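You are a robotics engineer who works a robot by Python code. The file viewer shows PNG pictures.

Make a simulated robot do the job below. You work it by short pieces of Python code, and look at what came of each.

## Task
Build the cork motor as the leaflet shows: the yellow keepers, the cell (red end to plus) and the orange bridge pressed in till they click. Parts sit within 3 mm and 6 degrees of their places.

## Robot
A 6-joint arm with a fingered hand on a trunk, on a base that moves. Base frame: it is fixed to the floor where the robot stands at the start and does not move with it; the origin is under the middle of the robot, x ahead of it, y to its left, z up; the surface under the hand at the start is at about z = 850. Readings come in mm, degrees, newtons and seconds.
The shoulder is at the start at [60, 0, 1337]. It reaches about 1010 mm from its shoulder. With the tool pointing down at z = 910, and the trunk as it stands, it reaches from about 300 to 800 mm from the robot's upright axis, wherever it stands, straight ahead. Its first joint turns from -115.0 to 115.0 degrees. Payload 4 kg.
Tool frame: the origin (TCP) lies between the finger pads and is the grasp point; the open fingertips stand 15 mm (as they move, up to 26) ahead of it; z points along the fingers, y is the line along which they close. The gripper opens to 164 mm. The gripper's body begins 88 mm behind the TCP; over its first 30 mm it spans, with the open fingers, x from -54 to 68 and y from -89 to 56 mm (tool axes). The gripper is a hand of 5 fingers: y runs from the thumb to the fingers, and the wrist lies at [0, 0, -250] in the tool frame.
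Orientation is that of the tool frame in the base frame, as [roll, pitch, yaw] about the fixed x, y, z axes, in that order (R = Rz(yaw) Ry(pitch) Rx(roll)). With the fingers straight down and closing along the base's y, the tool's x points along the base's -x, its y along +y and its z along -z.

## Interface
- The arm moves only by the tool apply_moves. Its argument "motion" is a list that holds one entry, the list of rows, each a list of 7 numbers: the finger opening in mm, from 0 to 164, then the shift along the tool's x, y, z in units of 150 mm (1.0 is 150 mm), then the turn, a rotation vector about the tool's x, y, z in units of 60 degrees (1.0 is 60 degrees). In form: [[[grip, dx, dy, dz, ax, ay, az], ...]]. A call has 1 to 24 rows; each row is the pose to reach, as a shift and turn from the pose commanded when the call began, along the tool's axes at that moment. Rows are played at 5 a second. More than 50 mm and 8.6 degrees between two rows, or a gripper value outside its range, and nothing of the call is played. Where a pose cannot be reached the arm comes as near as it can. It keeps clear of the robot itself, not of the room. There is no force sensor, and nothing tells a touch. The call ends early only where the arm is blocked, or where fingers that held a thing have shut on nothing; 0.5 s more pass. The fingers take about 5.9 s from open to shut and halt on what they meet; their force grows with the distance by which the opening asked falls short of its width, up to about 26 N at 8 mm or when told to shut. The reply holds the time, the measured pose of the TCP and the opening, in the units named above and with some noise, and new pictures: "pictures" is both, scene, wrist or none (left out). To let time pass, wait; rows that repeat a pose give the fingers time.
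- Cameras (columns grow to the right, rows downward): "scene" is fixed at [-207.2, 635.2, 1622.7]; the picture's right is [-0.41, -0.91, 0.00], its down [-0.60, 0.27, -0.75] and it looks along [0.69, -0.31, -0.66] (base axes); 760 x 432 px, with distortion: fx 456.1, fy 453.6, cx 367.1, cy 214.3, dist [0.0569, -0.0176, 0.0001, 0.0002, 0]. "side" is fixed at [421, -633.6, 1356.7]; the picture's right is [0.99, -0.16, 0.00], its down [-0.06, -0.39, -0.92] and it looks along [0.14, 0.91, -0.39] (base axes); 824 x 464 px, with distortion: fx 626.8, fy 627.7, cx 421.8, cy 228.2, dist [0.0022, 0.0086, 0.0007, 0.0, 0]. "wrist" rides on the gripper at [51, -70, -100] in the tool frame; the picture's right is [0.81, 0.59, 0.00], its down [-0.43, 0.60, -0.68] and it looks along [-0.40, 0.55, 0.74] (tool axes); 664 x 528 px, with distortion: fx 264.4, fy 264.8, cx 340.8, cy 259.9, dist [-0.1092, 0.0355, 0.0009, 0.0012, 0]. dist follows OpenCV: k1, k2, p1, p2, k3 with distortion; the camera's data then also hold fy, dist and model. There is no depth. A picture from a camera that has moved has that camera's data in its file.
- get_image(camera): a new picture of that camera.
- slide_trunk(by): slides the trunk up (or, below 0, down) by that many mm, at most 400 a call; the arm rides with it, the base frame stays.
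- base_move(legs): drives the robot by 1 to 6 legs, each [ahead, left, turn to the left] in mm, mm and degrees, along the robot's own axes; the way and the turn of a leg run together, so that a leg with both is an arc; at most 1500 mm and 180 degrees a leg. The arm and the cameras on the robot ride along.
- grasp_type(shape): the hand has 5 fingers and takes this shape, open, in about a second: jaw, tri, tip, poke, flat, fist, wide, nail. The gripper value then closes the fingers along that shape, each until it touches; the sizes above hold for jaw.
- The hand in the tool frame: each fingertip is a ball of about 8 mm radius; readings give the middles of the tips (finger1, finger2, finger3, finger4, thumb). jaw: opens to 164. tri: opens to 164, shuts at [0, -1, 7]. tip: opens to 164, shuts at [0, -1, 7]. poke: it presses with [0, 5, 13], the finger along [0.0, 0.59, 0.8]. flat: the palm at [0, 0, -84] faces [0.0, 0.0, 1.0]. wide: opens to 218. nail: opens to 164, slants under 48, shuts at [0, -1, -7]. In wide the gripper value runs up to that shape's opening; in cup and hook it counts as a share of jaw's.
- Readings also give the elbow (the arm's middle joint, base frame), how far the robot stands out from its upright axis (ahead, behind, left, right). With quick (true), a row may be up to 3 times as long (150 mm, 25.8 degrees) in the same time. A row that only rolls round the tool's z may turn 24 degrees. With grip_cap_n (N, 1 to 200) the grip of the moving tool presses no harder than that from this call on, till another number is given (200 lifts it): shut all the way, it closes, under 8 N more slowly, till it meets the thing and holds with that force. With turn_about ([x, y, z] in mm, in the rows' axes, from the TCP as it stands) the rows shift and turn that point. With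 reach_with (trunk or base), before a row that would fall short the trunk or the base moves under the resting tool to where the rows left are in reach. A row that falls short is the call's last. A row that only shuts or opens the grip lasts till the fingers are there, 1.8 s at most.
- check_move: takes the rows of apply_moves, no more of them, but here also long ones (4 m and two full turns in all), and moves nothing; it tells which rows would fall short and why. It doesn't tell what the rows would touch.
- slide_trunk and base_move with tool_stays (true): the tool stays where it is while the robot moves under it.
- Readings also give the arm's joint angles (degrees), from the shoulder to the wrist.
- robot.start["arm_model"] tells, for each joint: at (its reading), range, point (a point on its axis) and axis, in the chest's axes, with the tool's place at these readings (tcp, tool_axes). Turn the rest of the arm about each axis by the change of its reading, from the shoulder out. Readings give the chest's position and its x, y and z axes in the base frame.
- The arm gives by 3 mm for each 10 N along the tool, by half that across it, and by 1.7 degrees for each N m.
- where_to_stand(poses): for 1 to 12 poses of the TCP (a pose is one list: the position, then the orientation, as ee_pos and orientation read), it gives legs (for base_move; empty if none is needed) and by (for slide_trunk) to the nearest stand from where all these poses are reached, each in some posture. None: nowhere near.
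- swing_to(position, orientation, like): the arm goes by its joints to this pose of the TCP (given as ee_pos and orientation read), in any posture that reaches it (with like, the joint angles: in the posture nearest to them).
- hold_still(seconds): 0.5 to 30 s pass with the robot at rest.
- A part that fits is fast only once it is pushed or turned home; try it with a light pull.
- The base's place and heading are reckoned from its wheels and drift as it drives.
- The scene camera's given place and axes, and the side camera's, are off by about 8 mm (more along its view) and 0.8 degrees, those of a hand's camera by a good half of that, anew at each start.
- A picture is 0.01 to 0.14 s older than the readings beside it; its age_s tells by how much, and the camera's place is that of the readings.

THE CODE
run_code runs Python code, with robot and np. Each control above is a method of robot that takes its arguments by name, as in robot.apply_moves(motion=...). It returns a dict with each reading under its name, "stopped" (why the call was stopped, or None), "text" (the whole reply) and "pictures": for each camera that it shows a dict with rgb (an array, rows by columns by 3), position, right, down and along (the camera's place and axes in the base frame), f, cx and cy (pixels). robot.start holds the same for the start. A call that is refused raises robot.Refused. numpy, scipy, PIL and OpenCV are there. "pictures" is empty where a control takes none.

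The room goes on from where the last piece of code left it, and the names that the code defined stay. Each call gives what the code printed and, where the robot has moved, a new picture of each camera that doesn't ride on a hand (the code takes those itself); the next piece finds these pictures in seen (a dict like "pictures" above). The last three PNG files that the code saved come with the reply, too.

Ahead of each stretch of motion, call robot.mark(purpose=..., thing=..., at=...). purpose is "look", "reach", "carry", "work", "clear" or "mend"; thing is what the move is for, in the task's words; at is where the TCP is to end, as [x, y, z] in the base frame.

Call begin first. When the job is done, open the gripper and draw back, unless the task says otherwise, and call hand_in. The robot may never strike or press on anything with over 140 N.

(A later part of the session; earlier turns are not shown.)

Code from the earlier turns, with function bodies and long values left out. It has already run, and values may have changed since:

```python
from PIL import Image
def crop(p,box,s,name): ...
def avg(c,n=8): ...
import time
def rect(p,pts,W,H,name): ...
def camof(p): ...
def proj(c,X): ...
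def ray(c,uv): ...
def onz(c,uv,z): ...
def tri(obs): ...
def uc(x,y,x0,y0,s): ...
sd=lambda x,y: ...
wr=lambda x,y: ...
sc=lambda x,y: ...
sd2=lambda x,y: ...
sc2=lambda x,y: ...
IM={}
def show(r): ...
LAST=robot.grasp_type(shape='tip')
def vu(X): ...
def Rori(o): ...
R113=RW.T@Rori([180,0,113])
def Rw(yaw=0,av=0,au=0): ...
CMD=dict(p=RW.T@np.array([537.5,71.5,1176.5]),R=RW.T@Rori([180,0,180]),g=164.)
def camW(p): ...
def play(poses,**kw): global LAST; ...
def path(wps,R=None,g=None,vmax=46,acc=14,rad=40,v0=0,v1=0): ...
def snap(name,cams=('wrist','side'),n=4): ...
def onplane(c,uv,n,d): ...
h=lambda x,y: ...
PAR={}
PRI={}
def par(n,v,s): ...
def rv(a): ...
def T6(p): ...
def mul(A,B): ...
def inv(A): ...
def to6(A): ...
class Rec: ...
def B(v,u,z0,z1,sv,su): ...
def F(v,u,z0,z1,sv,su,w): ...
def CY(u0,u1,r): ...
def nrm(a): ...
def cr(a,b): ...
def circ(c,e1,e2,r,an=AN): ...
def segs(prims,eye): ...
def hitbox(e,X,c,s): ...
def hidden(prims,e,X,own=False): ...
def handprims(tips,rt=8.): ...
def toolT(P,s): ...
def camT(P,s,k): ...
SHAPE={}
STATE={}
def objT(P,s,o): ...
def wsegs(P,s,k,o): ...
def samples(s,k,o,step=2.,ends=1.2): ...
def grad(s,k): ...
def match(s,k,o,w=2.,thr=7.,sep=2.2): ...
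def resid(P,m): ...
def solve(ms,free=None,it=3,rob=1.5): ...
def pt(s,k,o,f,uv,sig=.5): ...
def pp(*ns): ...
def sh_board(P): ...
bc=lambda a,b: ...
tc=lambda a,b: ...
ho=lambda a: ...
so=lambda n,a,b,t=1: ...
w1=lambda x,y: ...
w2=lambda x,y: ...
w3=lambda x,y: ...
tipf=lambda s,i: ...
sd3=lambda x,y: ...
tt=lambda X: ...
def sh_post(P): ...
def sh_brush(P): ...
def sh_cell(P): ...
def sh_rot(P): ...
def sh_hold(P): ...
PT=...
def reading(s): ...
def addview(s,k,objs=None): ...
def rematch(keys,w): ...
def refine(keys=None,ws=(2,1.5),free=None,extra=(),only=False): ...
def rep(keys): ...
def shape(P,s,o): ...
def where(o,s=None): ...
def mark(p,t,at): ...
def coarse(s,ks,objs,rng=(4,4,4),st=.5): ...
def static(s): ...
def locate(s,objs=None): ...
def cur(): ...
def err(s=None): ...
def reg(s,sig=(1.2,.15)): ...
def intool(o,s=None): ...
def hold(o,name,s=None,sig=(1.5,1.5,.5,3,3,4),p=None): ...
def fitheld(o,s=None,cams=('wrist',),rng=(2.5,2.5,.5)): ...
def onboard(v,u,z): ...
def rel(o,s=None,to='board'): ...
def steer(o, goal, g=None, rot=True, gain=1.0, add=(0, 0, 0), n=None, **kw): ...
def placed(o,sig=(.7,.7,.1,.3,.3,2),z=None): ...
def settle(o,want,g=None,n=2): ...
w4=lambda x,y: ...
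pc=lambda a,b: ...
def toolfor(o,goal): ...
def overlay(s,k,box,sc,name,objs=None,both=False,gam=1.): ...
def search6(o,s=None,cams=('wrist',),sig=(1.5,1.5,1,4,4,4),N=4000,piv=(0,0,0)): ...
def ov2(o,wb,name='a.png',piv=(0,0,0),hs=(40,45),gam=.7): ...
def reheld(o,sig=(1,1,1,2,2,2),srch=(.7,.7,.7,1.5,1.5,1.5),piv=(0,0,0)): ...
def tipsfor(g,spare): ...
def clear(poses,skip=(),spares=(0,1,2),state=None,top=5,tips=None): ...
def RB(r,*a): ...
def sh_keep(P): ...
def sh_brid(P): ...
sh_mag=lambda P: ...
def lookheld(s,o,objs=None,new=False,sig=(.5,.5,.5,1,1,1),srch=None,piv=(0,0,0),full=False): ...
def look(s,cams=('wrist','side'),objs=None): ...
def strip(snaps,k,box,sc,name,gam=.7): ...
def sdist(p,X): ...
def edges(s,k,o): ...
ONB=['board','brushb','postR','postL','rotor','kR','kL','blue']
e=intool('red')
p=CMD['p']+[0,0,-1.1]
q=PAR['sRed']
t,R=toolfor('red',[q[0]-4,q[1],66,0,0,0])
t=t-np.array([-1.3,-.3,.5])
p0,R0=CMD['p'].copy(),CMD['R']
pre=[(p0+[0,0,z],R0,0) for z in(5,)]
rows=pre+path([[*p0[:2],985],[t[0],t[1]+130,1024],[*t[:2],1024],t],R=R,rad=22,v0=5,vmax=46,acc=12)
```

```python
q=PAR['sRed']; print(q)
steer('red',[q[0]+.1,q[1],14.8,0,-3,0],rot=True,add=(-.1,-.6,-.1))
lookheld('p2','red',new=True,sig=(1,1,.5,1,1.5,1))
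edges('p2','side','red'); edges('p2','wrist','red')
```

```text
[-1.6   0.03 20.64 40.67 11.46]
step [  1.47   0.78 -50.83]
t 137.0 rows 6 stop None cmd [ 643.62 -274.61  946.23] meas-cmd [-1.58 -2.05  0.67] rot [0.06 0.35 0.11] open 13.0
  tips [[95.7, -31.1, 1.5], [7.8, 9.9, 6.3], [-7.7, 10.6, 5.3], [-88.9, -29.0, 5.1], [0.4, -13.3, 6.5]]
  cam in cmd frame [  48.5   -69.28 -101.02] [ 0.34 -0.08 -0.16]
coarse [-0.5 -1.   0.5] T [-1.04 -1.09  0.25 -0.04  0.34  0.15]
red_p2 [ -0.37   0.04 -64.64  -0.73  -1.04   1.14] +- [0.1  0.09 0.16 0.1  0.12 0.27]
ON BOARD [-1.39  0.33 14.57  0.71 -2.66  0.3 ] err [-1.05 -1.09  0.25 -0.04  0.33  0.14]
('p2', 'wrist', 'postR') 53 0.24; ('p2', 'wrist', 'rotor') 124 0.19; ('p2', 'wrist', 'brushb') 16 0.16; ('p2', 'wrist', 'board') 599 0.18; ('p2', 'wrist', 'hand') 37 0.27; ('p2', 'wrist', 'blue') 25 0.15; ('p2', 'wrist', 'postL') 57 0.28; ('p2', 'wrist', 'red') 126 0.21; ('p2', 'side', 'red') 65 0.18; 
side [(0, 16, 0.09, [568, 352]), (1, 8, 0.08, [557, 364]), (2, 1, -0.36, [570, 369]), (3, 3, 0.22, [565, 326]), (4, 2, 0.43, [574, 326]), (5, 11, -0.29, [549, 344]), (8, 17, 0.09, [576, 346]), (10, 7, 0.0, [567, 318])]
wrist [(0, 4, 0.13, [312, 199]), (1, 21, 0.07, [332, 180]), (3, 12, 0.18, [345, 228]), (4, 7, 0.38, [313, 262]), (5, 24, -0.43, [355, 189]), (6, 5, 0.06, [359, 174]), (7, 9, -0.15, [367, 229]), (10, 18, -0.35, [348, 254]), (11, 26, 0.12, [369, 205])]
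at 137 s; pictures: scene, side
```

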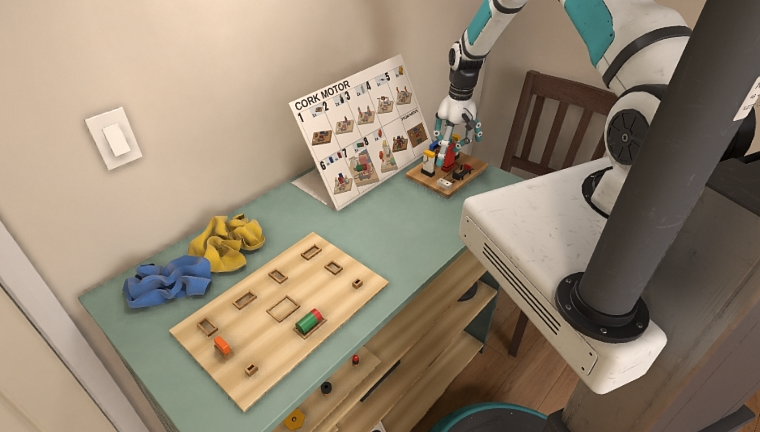

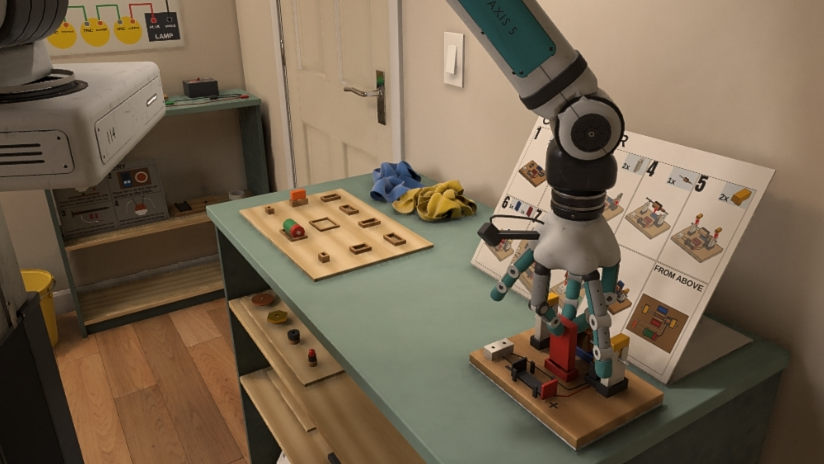

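```python
p=CMD['p'].copy(); R=CMD['R']
play([(p+[0,-.2,-z],R,0) for z in(2,4,5.8)])
lookheld('p3','red',new=True,sig=(1,1,.5,1,1.5,1))
print(clear([(toolT(PAR,'p3')[1],toolT(PAR,'p3')[0],12)],spares=(2,),tips=LAST['fingertips']))
```

```text
t 137.8 rows 3 stop None cmd [ 643.62 -274.81  940.43] meas-cmd [-1.96 -0.17 -1.33] rot [0.06 0.35 0.11] open 12.7
  tips [[95.7, -31.1, 1.5], [7.8, 9.9, 6.3], [-7.7, 10.6, 5.3], [-88.9, -29.0, 5.1], [0.4, -13.3, 6.5]]
  cam in cmd frame [  50.31  -70.57 -100.71] [ 0.41 -0.05 -0.18]
coarse [ 0.5  0.  -1. ] T [-2.23 -0.2  -0.57 -0.05  0.31  0.13]
red_p3 [  0.49  -0.38 -64.24  -1.24  -2.08   1.34] +- [0.18 0.15 0.17 0.15 0.22 0.3 ]
ON BOARD [-1.7   0.58  8.35  0.18 -3.73  0.46] err [-2.23 -0.19 -0.58 -0.05  0.31  0.12]
('p3', 'wrist', 'postR') 63 0.31; ('p3', 'wrist', 'rotor') 124 0.20; ('p3', 'wrist', 'brushb') 39 0.16; ('p3', 'wrist', 'board') 666 0.23; ('p3', 'wrist', 'hand') 37 0.25; ('p3', 'wrist', 'blue') 23 0.14; ('p3', 'wrist', 'postL') 66 0.28; ('p3', 'wrist', 'red') 107 0.20; ('p3', 'side', 'red') 55 0.19; 
[('rotor', (3.4, 'f2', 2)), ('blue', (20.5, 'f3', 1)), ('brushb', (22.8, 'f3', 2)), ('kR', (23.1, 'f3', 1)), ('kL', (26.9, 'f2', 1))]
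at 138 s; pictures: scene, side
```

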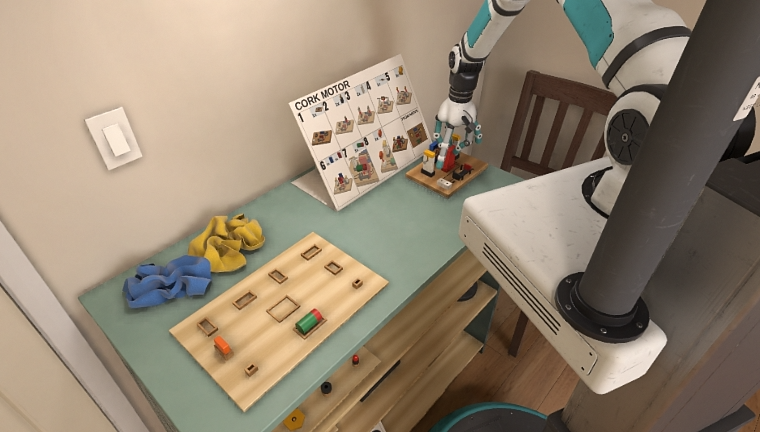

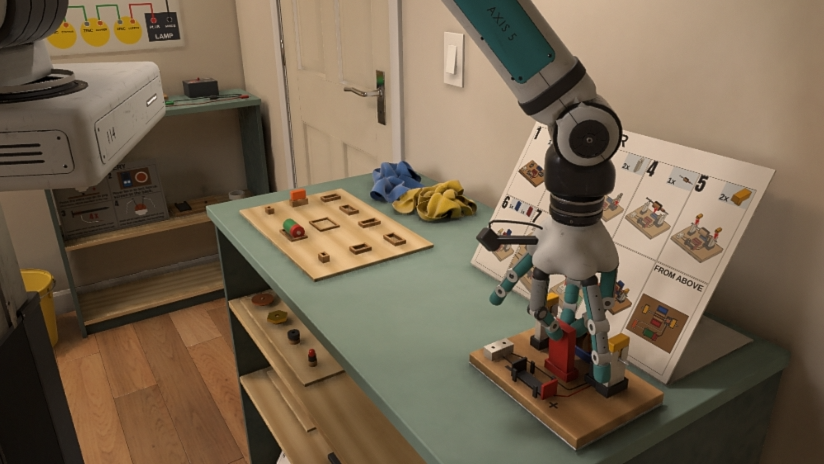

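```python
p=CMD['p'].copy(); R=CMD['R']
play([(p+[0,-.2,-2.6],R,0)])
mark('clear','red magnet',[*CMD['p'][:2],975])
play([(CMD['p']+[-.2,0,.7],R,22),(CMD['p']+[-.2,0,1.5],R,22)])
time.sleep(1.0)
placed('red',sig=(.7,.7,3,2,2,2),z=0)
look('p4',objs=['board','brushb','postR','postL','rotor'])
search6('red',cams=('wrist','side'),sig=(.5,.5,2,1,2,1)); fitheld('red',cams=('wrist','side'),rng=None)
ov2('red',(270,120,420,300),piv=(0,0,30),hs=(40,45))
```

```text
t 138.5 rows 1 stop None cmd [ 643.62 -275.01  937.83] meas-cmd [ 0.03 -1.68 -0.73] rot [-0.04  0.35  0.01] open 12.7
  tips [[95.7, -31.1, 1.5], [7.8, 9.9, 6.3], [-7.7, 10.6, 5.3], [-88.9, -29.0, 5.1], [0.4, -13.3, 6.5]]
t 140.3 rows 2 stop None cmd [ 643.42 -275.01  939.33] meas-cmd [-2.03  0.15  0.27] rot [-0.04  0.35  0.01] open 22.8
  tips [[95.7, -31.1, 1.5], [11.5, 14.1, 5.8], [-11.4, 14.6, 5.3], [-88.9, -29.0, 5.1], [-0.9, -18.1, 6.6]]
  cam in cmd frame [  49.9   -70.38 -101.62] [ 0.26 -0.09 -0.06]
coarse [-1.   0.5 -0.5] T [-1.42 -0.44  1.05 -0.12  0.14  0.05]
search [-0.96 -0.22  0.74 -0.41 -1.65  0.02]
red_Pp3 [-0.98  0.12  0.62  0.12 -1.53  0.57] +- [0.26 0.18 0.17 0.19 0.28 0.36]
at 140 s; pictures: scene, side, a.png
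```

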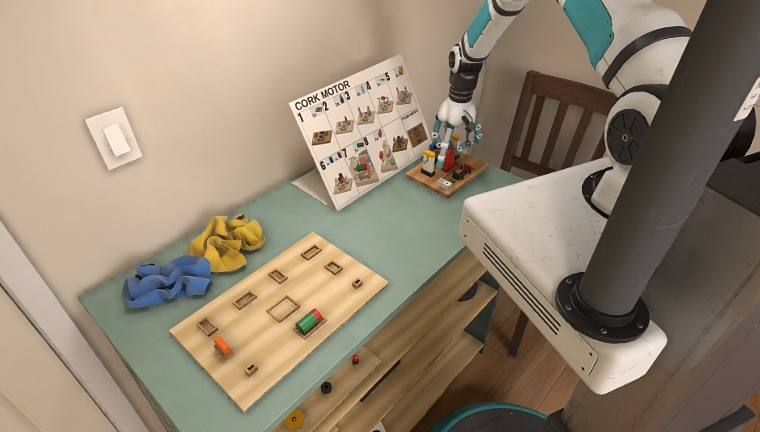

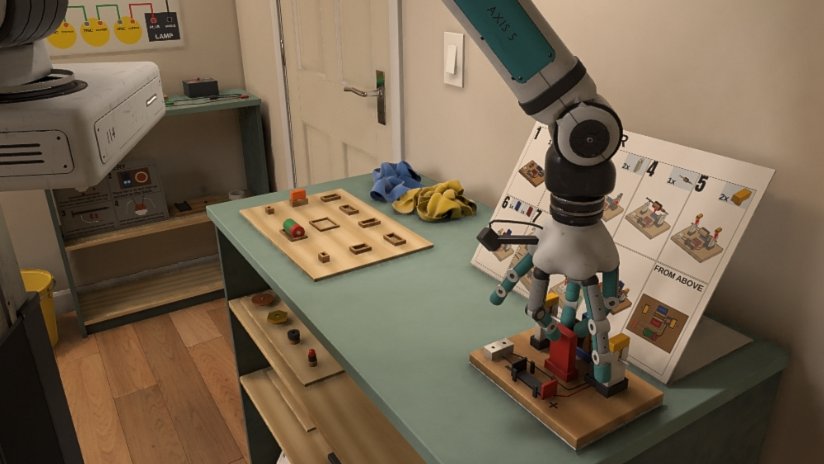

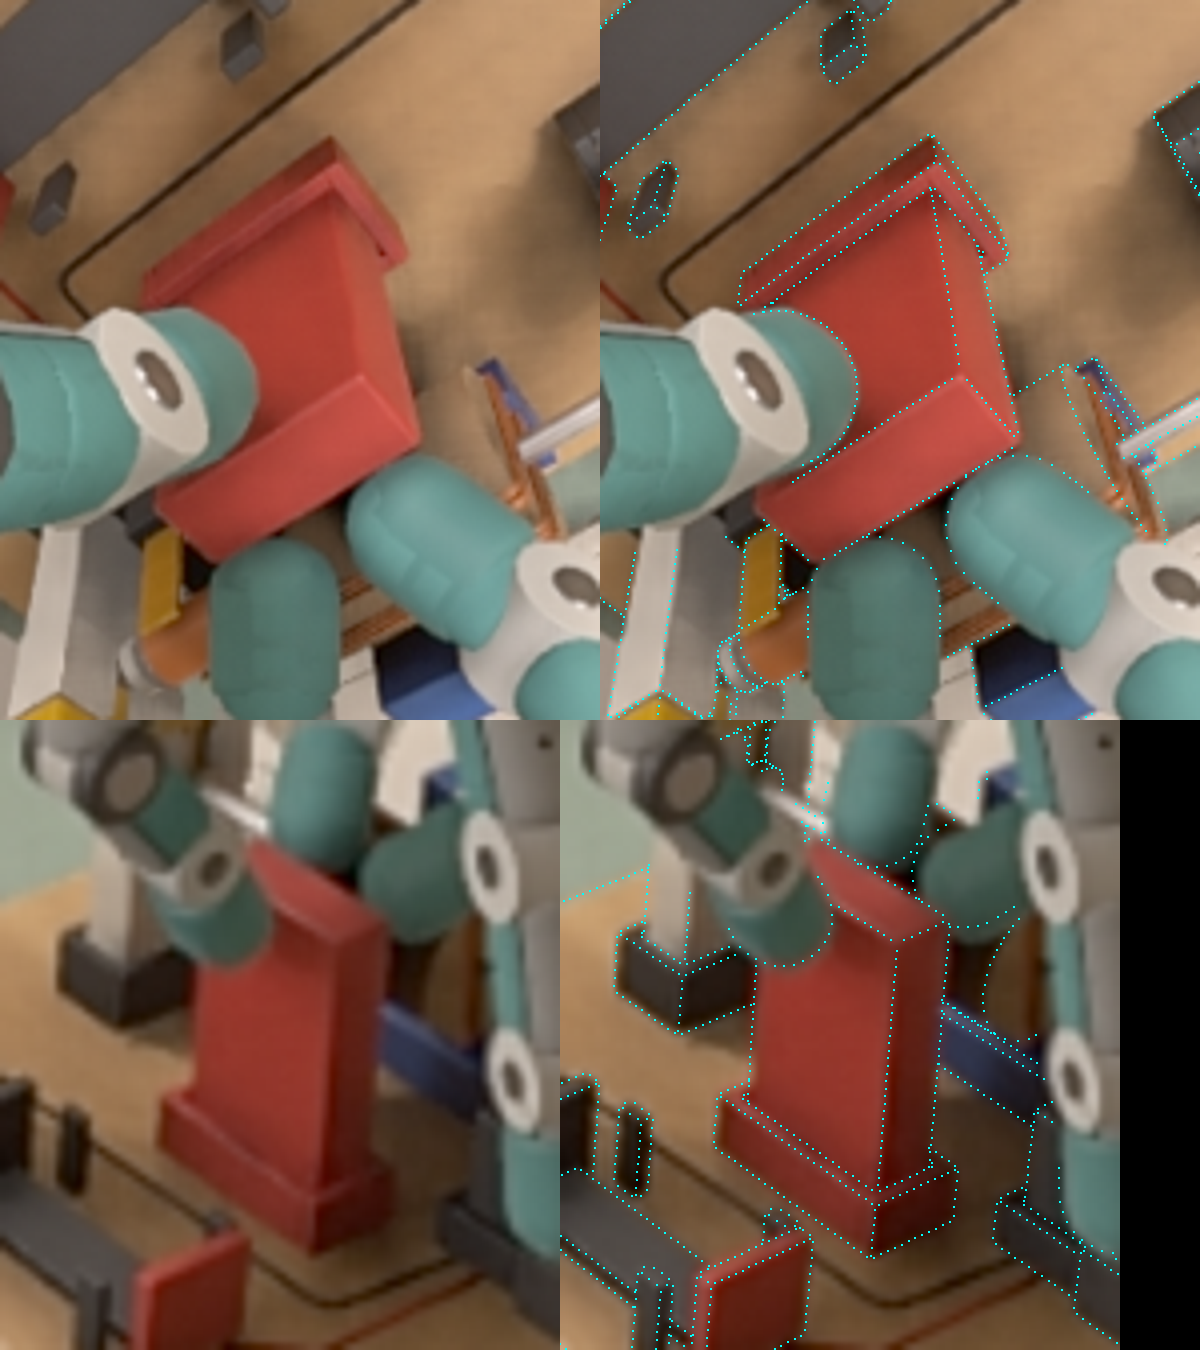

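```python
import inspect
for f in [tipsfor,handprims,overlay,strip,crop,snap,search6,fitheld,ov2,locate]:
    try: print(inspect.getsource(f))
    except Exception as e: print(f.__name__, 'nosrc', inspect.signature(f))
for o in ['board','cellb','bridge','hold']:
    print(o)
    for q in SHAPE[o](PAR): print('  ',[np.round(x,1).tolist() if isinstance(x,(np.ndarray,float)) else x for x in q])
print(list(IM))
overlay('p4','side',(460,280,670,450),5,'a.png')
overlay('p4','wrist',(0,0,664,528),2,'b.png')
```

```text
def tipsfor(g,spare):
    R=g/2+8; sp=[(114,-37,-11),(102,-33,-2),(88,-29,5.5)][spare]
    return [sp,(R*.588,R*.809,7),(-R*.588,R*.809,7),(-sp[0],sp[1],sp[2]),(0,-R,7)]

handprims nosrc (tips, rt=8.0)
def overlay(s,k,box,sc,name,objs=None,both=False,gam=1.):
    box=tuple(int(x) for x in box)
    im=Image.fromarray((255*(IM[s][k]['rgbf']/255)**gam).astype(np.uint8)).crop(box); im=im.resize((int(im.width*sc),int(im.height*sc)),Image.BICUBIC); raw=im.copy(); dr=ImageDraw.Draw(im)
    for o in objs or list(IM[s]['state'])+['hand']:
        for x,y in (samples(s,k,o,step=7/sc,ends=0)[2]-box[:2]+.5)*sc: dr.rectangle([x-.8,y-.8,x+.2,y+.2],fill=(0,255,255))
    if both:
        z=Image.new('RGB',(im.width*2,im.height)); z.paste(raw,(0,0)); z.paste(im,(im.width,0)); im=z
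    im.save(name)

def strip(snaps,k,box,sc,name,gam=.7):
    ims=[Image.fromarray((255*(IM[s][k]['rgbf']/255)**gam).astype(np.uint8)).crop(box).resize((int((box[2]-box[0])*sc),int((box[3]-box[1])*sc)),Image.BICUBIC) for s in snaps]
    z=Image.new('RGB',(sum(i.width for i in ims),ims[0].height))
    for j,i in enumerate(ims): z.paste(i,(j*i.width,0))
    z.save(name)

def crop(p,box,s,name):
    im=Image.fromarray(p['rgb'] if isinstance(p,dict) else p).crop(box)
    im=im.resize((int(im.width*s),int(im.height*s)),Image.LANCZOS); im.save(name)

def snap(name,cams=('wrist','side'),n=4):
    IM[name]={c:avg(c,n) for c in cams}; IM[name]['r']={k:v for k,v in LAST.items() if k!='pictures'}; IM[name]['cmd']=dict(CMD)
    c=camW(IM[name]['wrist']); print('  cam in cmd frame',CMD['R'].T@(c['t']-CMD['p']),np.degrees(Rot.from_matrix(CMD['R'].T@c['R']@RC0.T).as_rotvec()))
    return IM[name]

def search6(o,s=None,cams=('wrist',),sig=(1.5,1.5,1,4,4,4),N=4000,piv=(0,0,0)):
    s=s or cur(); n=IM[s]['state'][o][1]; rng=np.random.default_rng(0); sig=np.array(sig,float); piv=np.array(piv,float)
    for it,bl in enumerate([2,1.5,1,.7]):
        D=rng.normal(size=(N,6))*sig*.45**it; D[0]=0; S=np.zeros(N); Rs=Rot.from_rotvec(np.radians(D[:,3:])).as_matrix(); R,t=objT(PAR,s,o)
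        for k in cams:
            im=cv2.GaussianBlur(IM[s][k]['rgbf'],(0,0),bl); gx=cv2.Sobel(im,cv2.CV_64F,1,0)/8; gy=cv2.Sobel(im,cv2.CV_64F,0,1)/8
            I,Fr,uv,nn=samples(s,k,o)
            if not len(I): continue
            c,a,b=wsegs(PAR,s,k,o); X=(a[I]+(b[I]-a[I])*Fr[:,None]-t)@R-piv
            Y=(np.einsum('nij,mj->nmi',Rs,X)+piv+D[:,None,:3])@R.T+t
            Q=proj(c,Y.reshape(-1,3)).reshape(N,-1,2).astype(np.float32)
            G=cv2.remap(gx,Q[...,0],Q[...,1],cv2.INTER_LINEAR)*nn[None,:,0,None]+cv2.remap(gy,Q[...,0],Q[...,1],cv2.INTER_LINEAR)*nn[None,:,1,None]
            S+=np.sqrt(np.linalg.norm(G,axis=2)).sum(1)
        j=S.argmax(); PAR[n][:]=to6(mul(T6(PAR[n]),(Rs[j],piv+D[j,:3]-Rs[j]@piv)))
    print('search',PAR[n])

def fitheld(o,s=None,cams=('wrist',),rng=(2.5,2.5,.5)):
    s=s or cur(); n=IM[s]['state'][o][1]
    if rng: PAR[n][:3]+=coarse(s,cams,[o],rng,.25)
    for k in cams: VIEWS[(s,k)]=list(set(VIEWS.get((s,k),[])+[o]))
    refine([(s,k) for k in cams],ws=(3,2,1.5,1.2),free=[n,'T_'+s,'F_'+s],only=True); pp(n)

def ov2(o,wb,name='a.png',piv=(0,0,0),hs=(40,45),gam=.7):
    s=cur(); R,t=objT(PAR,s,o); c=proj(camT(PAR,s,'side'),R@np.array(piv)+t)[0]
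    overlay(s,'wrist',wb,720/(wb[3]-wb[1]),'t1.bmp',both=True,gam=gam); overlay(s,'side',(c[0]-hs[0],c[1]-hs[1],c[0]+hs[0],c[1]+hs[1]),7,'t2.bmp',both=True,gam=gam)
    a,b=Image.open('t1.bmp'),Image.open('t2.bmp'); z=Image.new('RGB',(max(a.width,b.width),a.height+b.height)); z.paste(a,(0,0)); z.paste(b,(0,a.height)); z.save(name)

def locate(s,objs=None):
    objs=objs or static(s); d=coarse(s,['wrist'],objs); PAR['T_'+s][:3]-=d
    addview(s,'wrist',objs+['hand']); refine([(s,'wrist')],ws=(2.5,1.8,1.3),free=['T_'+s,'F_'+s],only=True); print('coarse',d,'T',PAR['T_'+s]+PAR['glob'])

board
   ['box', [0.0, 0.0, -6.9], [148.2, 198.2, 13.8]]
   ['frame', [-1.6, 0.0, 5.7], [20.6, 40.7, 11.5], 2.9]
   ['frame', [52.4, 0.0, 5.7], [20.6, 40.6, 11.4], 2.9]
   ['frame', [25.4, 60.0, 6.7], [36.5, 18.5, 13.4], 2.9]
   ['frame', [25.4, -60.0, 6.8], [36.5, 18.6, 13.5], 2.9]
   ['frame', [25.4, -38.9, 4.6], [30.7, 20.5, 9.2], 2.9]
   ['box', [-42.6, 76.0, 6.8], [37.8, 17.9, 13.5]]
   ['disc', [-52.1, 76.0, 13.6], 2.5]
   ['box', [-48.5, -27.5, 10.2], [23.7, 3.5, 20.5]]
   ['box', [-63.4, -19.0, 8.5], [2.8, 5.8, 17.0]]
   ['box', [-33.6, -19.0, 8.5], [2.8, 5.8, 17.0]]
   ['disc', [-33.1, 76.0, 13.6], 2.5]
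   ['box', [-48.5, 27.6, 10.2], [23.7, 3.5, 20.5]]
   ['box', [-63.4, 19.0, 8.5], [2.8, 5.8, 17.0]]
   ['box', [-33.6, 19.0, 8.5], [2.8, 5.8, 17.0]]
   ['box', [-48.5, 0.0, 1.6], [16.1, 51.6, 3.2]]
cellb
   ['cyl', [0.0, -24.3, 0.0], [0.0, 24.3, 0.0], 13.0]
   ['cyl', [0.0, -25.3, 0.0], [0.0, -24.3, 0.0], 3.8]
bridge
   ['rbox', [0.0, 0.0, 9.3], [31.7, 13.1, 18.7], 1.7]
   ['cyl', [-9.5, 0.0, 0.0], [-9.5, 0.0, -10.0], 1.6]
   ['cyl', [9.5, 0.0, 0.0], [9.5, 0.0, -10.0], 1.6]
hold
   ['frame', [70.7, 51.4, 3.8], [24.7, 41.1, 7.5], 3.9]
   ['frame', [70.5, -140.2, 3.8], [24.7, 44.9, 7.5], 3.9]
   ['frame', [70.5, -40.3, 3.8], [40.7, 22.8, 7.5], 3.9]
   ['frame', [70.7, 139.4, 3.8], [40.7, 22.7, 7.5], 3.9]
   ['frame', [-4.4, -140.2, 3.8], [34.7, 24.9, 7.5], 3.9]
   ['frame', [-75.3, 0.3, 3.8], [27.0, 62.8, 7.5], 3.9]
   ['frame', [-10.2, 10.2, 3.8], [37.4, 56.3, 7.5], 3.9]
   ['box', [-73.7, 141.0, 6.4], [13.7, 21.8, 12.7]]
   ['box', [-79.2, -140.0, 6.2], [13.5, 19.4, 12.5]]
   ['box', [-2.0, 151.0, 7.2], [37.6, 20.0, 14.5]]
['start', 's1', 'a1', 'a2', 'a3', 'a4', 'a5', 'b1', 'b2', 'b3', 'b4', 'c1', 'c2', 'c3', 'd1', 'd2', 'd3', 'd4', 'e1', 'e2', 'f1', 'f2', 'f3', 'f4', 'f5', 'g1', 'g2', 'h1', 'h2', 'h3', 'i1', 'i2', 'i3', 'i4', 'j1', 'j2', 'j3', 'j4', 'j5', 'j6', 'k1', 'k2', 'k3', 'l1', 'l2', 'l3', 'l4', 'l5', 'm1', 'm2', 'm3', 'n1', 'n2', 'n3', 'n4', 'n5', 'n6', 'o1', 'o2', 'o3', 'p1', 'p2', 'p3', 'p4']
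at 140 s; pictures: a.png, b.png
```

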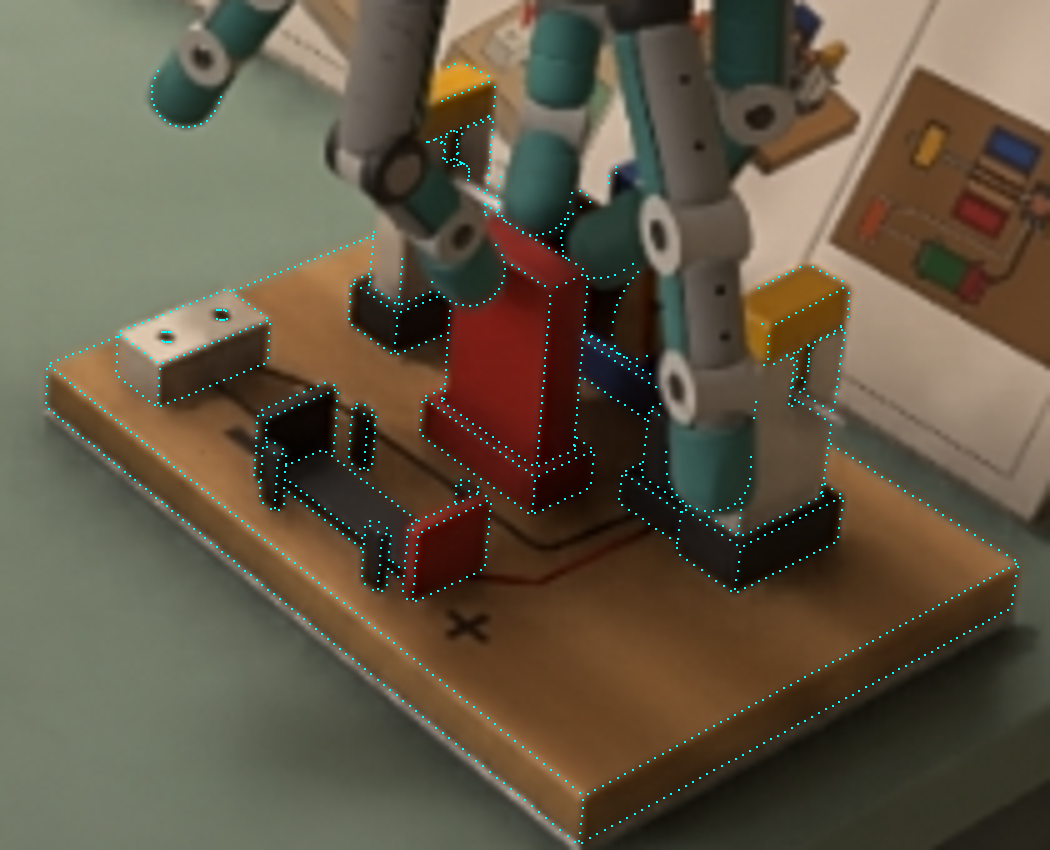

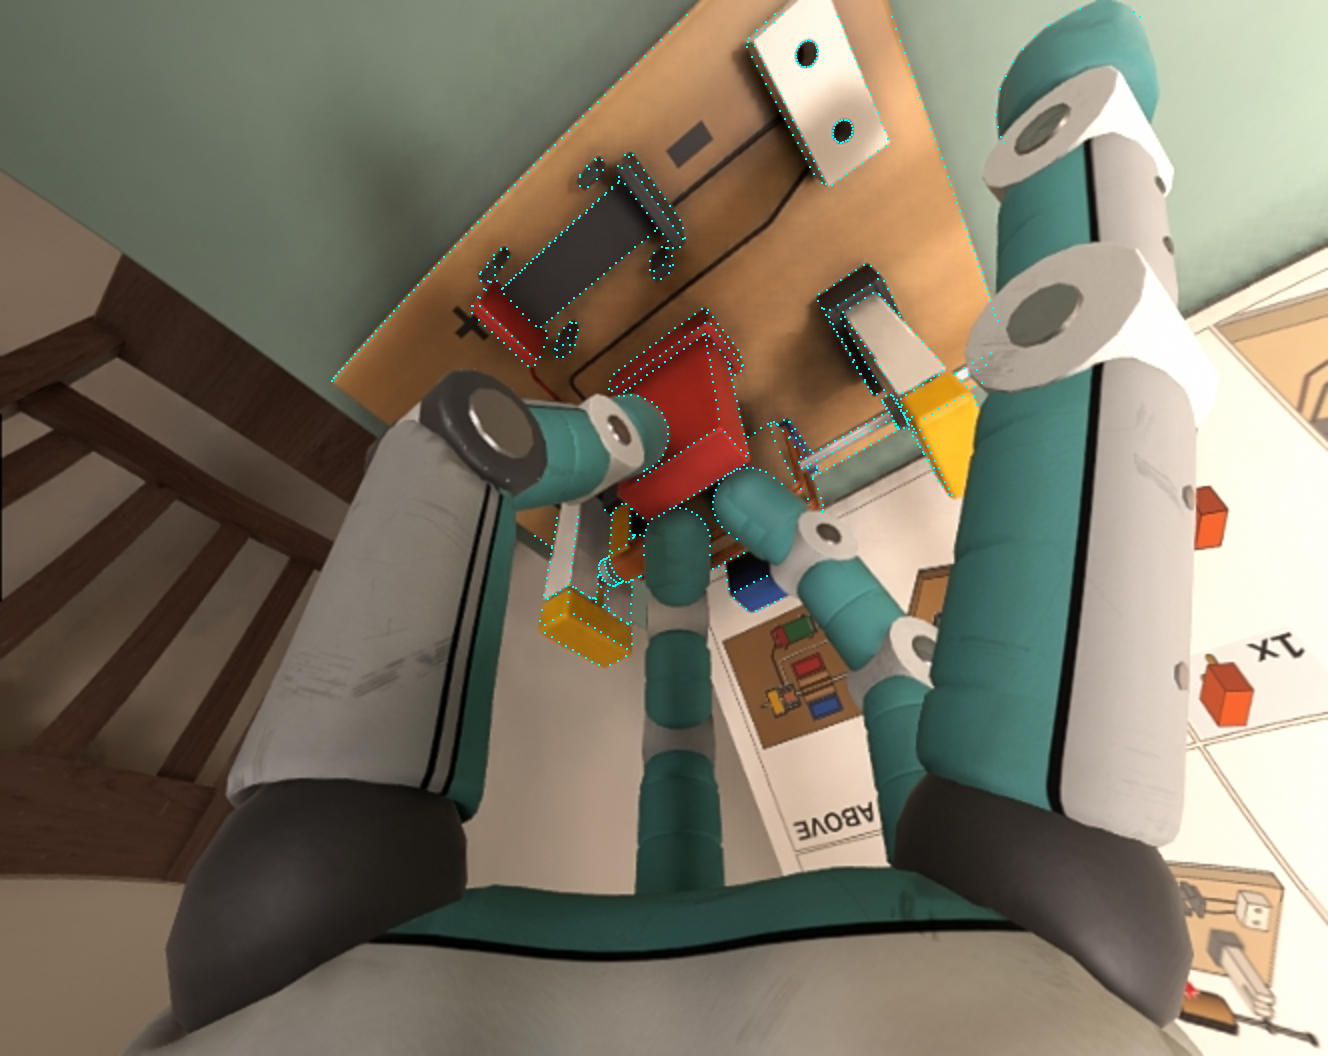

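```python
res=[]
for s in IM:
    if 'wrist' not in IM[s] or 'state' not in IM[s]: continue
    c=camT(PAR,s,'wrist'); R,t=objT(PAR,s,'cellb'); uv=proj(c,t)[0]; d=np.linalg.norm(c['t']-t); z=(c['R'].T@(t-c['t']))[2]
    if 20<uv[0]<644 and 20<uv[1]<508 and z>0 and d<330: res.append((s,np.round(uv),round(d)))
print(res)
ims=[]
for s,uv,d in sorted(res,key=lambda x:x[2])[:6]:
    w=int(264*50/d); overlay(s,'wrist',(uv[0]-w,uv[1]-w,uv[0]+w,uv[1]+w),250/w,'t1.bmp',gam=.7); ims.append(Image.open('t1.bmp').copy())
z=Image.new('RGB',(1500,1000))
for i,m in enumerate(ims): z.paste(m,(500*(i%3),500*(i//3)))
z.save('a.png')
```

```text
[('g1', array([226., 133.]), 130), ('g2', array([214., 138.]), 120), ('i1', array([432., 335.]), 245), ('i2', array([434., 344.]), 238), ('i3', array([436., 345.]), 239), ('i4', array([436., 345.]), 239)]
at 140 s; pictures: a.png
```

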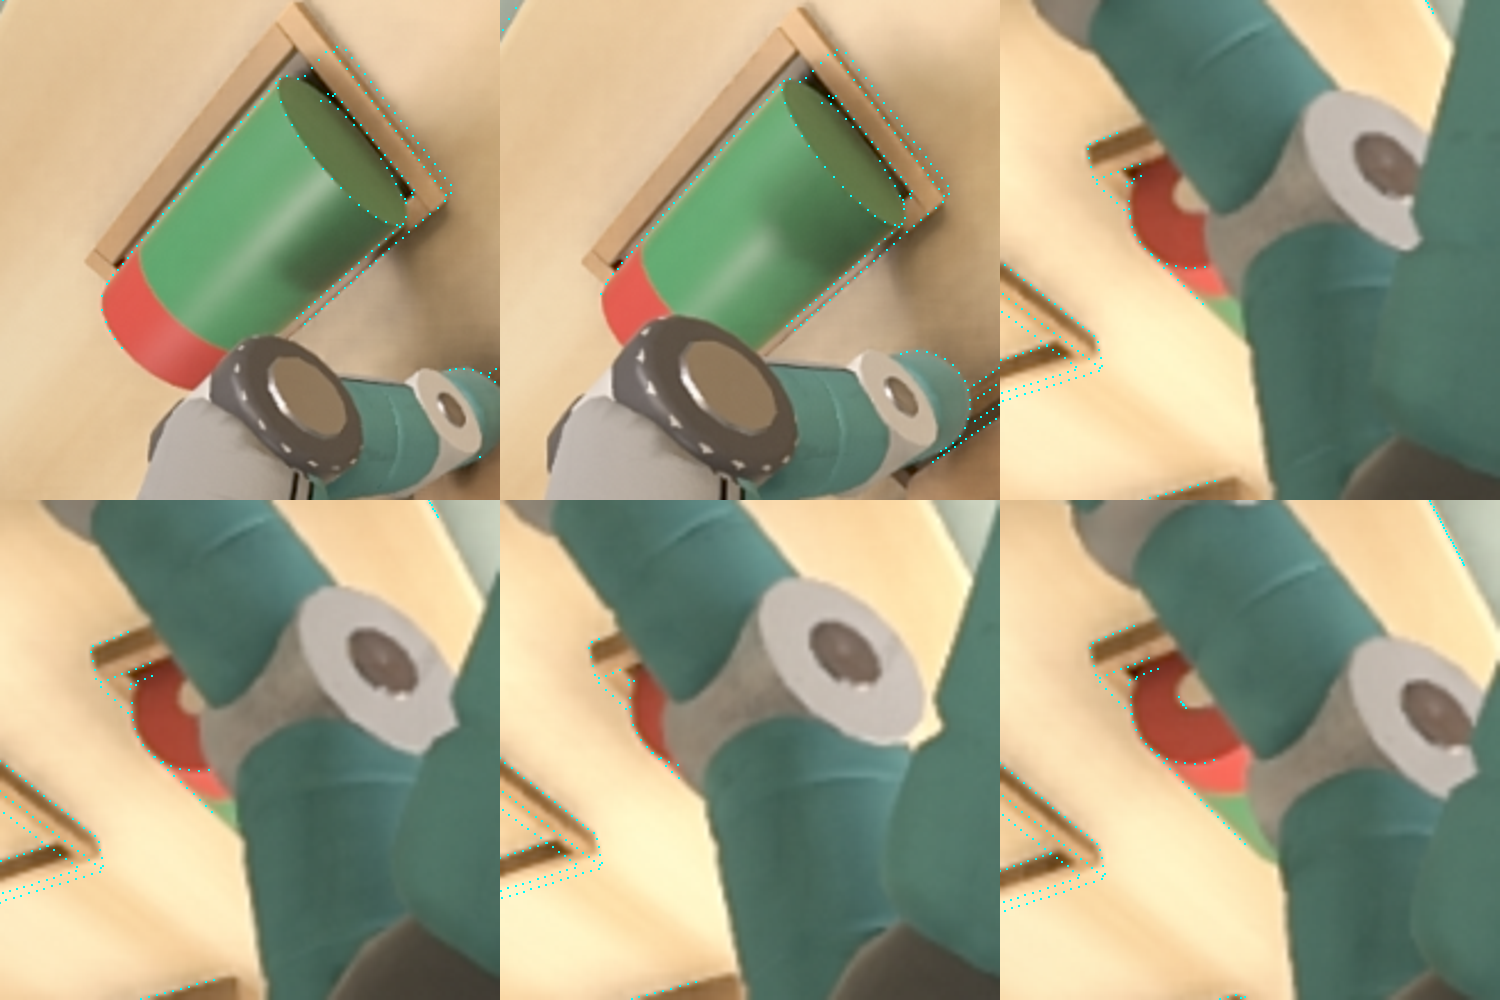

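```python
PAR['h_cellb'][:]=[-77,.3,39,61]; PRI['h_cellb'][0][:]=PAR['h_cellb']
c=where('cellb'); print(c)
Rg=Rw(c[5]); pg=c[:3]+np.array([2.3,0,9.8])
print(clear([(pg,Rg,42),(pg,Rg,32)],skip=('cellb',)))
cc=onboard(PAR['cradle'][0],0,16.2)
for th in (0,10,15,18,20,22,25):
    R=Rw(.73,0,-th); p=cc+(R@R113.T)@np.array([2.3,0,9.8]); print(th,np.round(R[:,2],2),clear([(p,R,31.6)],skip=('cellb',)),clear([(p,R,31.6)],skip=('cellb',),spares=(0,),top=1))
rows=path([CMD['p']+[0,0,48],[pg[0]+2.5,pg[1]+1,975],pg+[2.5,1,16]],R=Rg,rad=30)
print(len(rows)); 
for r in rows: print(np.round(r[0]))
crop(robot.get_image(camera='scene')['pictures']['scene'],(0,0,760,432),2,'a.png')
```

```text
[526.71 354.58 869.67   0.    -0.13   1.48]
[('hold', (-0.3, 'f3', 2)), ('tray', (6.9, 'f3', 2)), ('table', (11.0, 'f2', 2)), ('bridge', (89.0, 'f1', 2)), ('board', (414.6, 'f4', 2))]
0 [ 0.  0. -1.] [('board', (-2.5, 'f3', 2)), ('red', (-2.0, 'f2', 1)), ('rotor', (8.2, 'f2', 1)), ('kR', (11.9, 'f3', 0)), ('brushb', (12.5, 'f3', 0))] [('board', (-2.5, 'f3', 2))]
10 [ 0.17  0.   -0.98] [('board', (-1.0, 'f2', 2)), ('red', (0.2, 'f2', 1)), ('rotor', (15.6, 'f2', 1)), ('kR', (17.8, 'f3', 0)), ('kL', (18.9, 'f2', 0))] [('board', (-1.0, 'f2', 2))]
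15 [ 0.26  0.   -0.97] [('board', (0.1, 'f2', 2)), ('red', (2.0, 'f2', 1)), ('rotor', (18.9, 'f2', 1)), ('table', (19.0, 'f1', 2)), ('kR', (22.2, 'f3', 0))] [('board', (0.1, 'f2', 2))]
18 [ 0.31  0.   -0.95] [('board', (0.8, 'f2', 2)), ('red', (3.2, 'f2', 1)), ('table', (17.5, 'f1', 2)), ('rotor', (20.7, 'f2', 1)), ('kR', (25.1, 'f3', 0))] [('board', (0.8, 'f2', 2))]
20 [ 0.34  0.   -0.94] [('board', (1.4, 'f2', 2)), ('red', (4.1, 'f2', 1)), ('table', (16.5, 'f1', 2)), ('rotor', (21.7, 'f2', 1)), ('kR', (27.1, 'f3', 0))] [('board', (1.4, 'f2', 2))]
22 [ 0.37  0.   -0.93] [('board', (1.3, 'f1', 2)), ('red', (5.0, 'f2', 1)), ('table', (15.6, 'f1', 2)), ('rotor', (22.8, 'f2', 1)), ('kR', (29.2, 'f3', 0))] [('board', (1.9, 'f2', 2))]
25 [ 0.42  0.   -0.91] [('board', (-0.2, 'f1', 2)), ('red', (6.5, 'f2', 1)), ('table', (14.1, 'f1', 2)), ('rotor', (24.5, 'f2', 1)), ('brushb', (31.7, 'f3', 1))] [('board', (1.2, 'th', 2))]
20
[ 643. -275.  949.]
[ 643. -273.  971.]
[ 638. -242.  985.]
[ 630. -199.  986.]
[ 622. -156.  985.]
[ 615. -113.  984.]
[607. -70. 983.]
[599. -27. 982.]
[592.  16. 982.]
[584.  59. 981.]
[577. 102. 980.]
[569. 145. 979.]
[561. 188. 978.]
[554. 231. 977.]
[546. 274. 977.]
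[538. 317. 975.]
[532. 354. 955.]
[532. 356. 922.]
[532. 356. 902.]
[532. 356. 895.]
at 140 s; pictures: a.png
```

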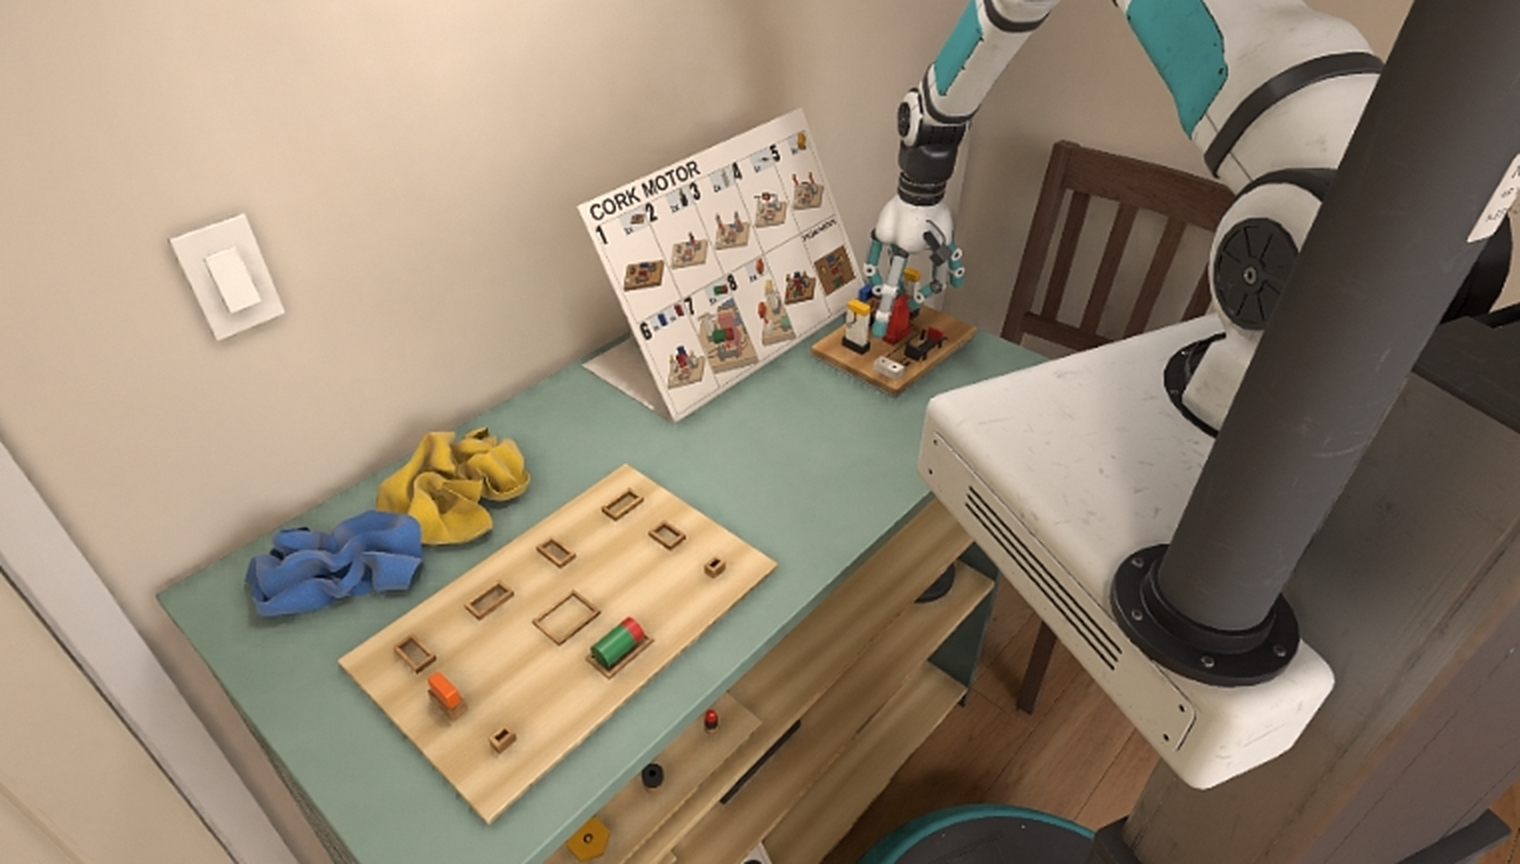

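```python
pg=c[:3]+np.array([2.3,0,10.2])
rows=path([CMD['p']+[0,0,52],[pg[0]+2.5,pg[1]+1,950],pg+[2.5,1,14]],R=Rg,rad=30,acc=10)
rows=[(p,R,22 if i<3 else 42) for i,(p,R,g) in enumerate(rows)]
print(len(rows),[np.round(r[0]) for r in rows[:5]]); print(clear(rows[2:]))
mark('reach','cell',pg); play(rows)
par('red_P',[-1.2,0,0,0,0,0],[.7,.7,1,1,1,2]); STATE['red']=('board','red_P'); ONB.append('red')
look('q1',objs=['tray','hold','cellb','bridge'])
addview('q1','side',ONB); refine([('q1','wrist'),('q1','side')],ws=(2,1.5,1.2),extra=PT)
pp('red_P');pp('blue_P');pp('cellb0');pp('h_cellb');pp('cell'); print(intool('cellb'),err())
overlay('q1','wrist',(230,110,450,320),3.5,'a.png',both=True,gam=.8); overlay('q1','side',(460,280,670,450),4,'b.png',both=True,gam=.8)
```

```text
21 [array([ 643., -275.,  946.]), array([ 643., -275.,  962.]), array([ 641., -263.,  982.]), array([ 635., -230.,  988.]), array([ 628., -187.,  986.])]
[('cellb', (8.2, 'th', 2)), ('hold', (14.4, 'th', 2)), ('tray', (21.3, 'f3', 2)), ('table', (25.4, 'f2', 2)), ('kL', (30.9, 'f3', 2))]
t 145.2 rows 21 stop None cmd [531.51 355.58 893.87] meas-cmd [-1.94 -0.68  1.83] rot [-0.01  0.3  -0.08] open 41.0
  tips [[111.3, -36.5, -8.5], [17.0, 22.9, 6.3], [-17.1, 23.2, 6.6], [-112.9, -37.4, -10.5], [-0.5, -29.2, 7.1]]
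  cam in cmd frame [  50.37  -71.25 -101.93] [ 0.24 -0.22 -0.03]
coarse [-0.5 -0.5  0.5] T [-1.72  0.1   1.35 -0.08  0.29 -0.09]
red_P [-1.   -0.2  -0.   -0.16 -0.33 -0.  ] +- [0.52 0.48 0.54 0.45 0.55 0.64]
blue_P [52.62 -0.42  0.03 -0.25 -0.49  0.51] +- [0.35 0.23 0.12 0.25 0.34 0.33]
cellb0 [-77.01   0.57  12.64   0.03   0.    -0.21] +- [0.05 0.05 0.05 0.04 0.   0.04]
h_cellb [-79.29   0.28  35.05  62.79] +- [0.06 0.06 0.1  0.08]
cell [13.01 48.61  3.78  0.99] +- [0.02 0.05 0.06 0.26]
[ -2.94  -1.01 -25.54   0.08  -0.4    0.11] [-1.78  0.12  1.33 -0.08  0.27 -0.1 ]
at 145 s; pictures: scene, side, a.png, b.png
```

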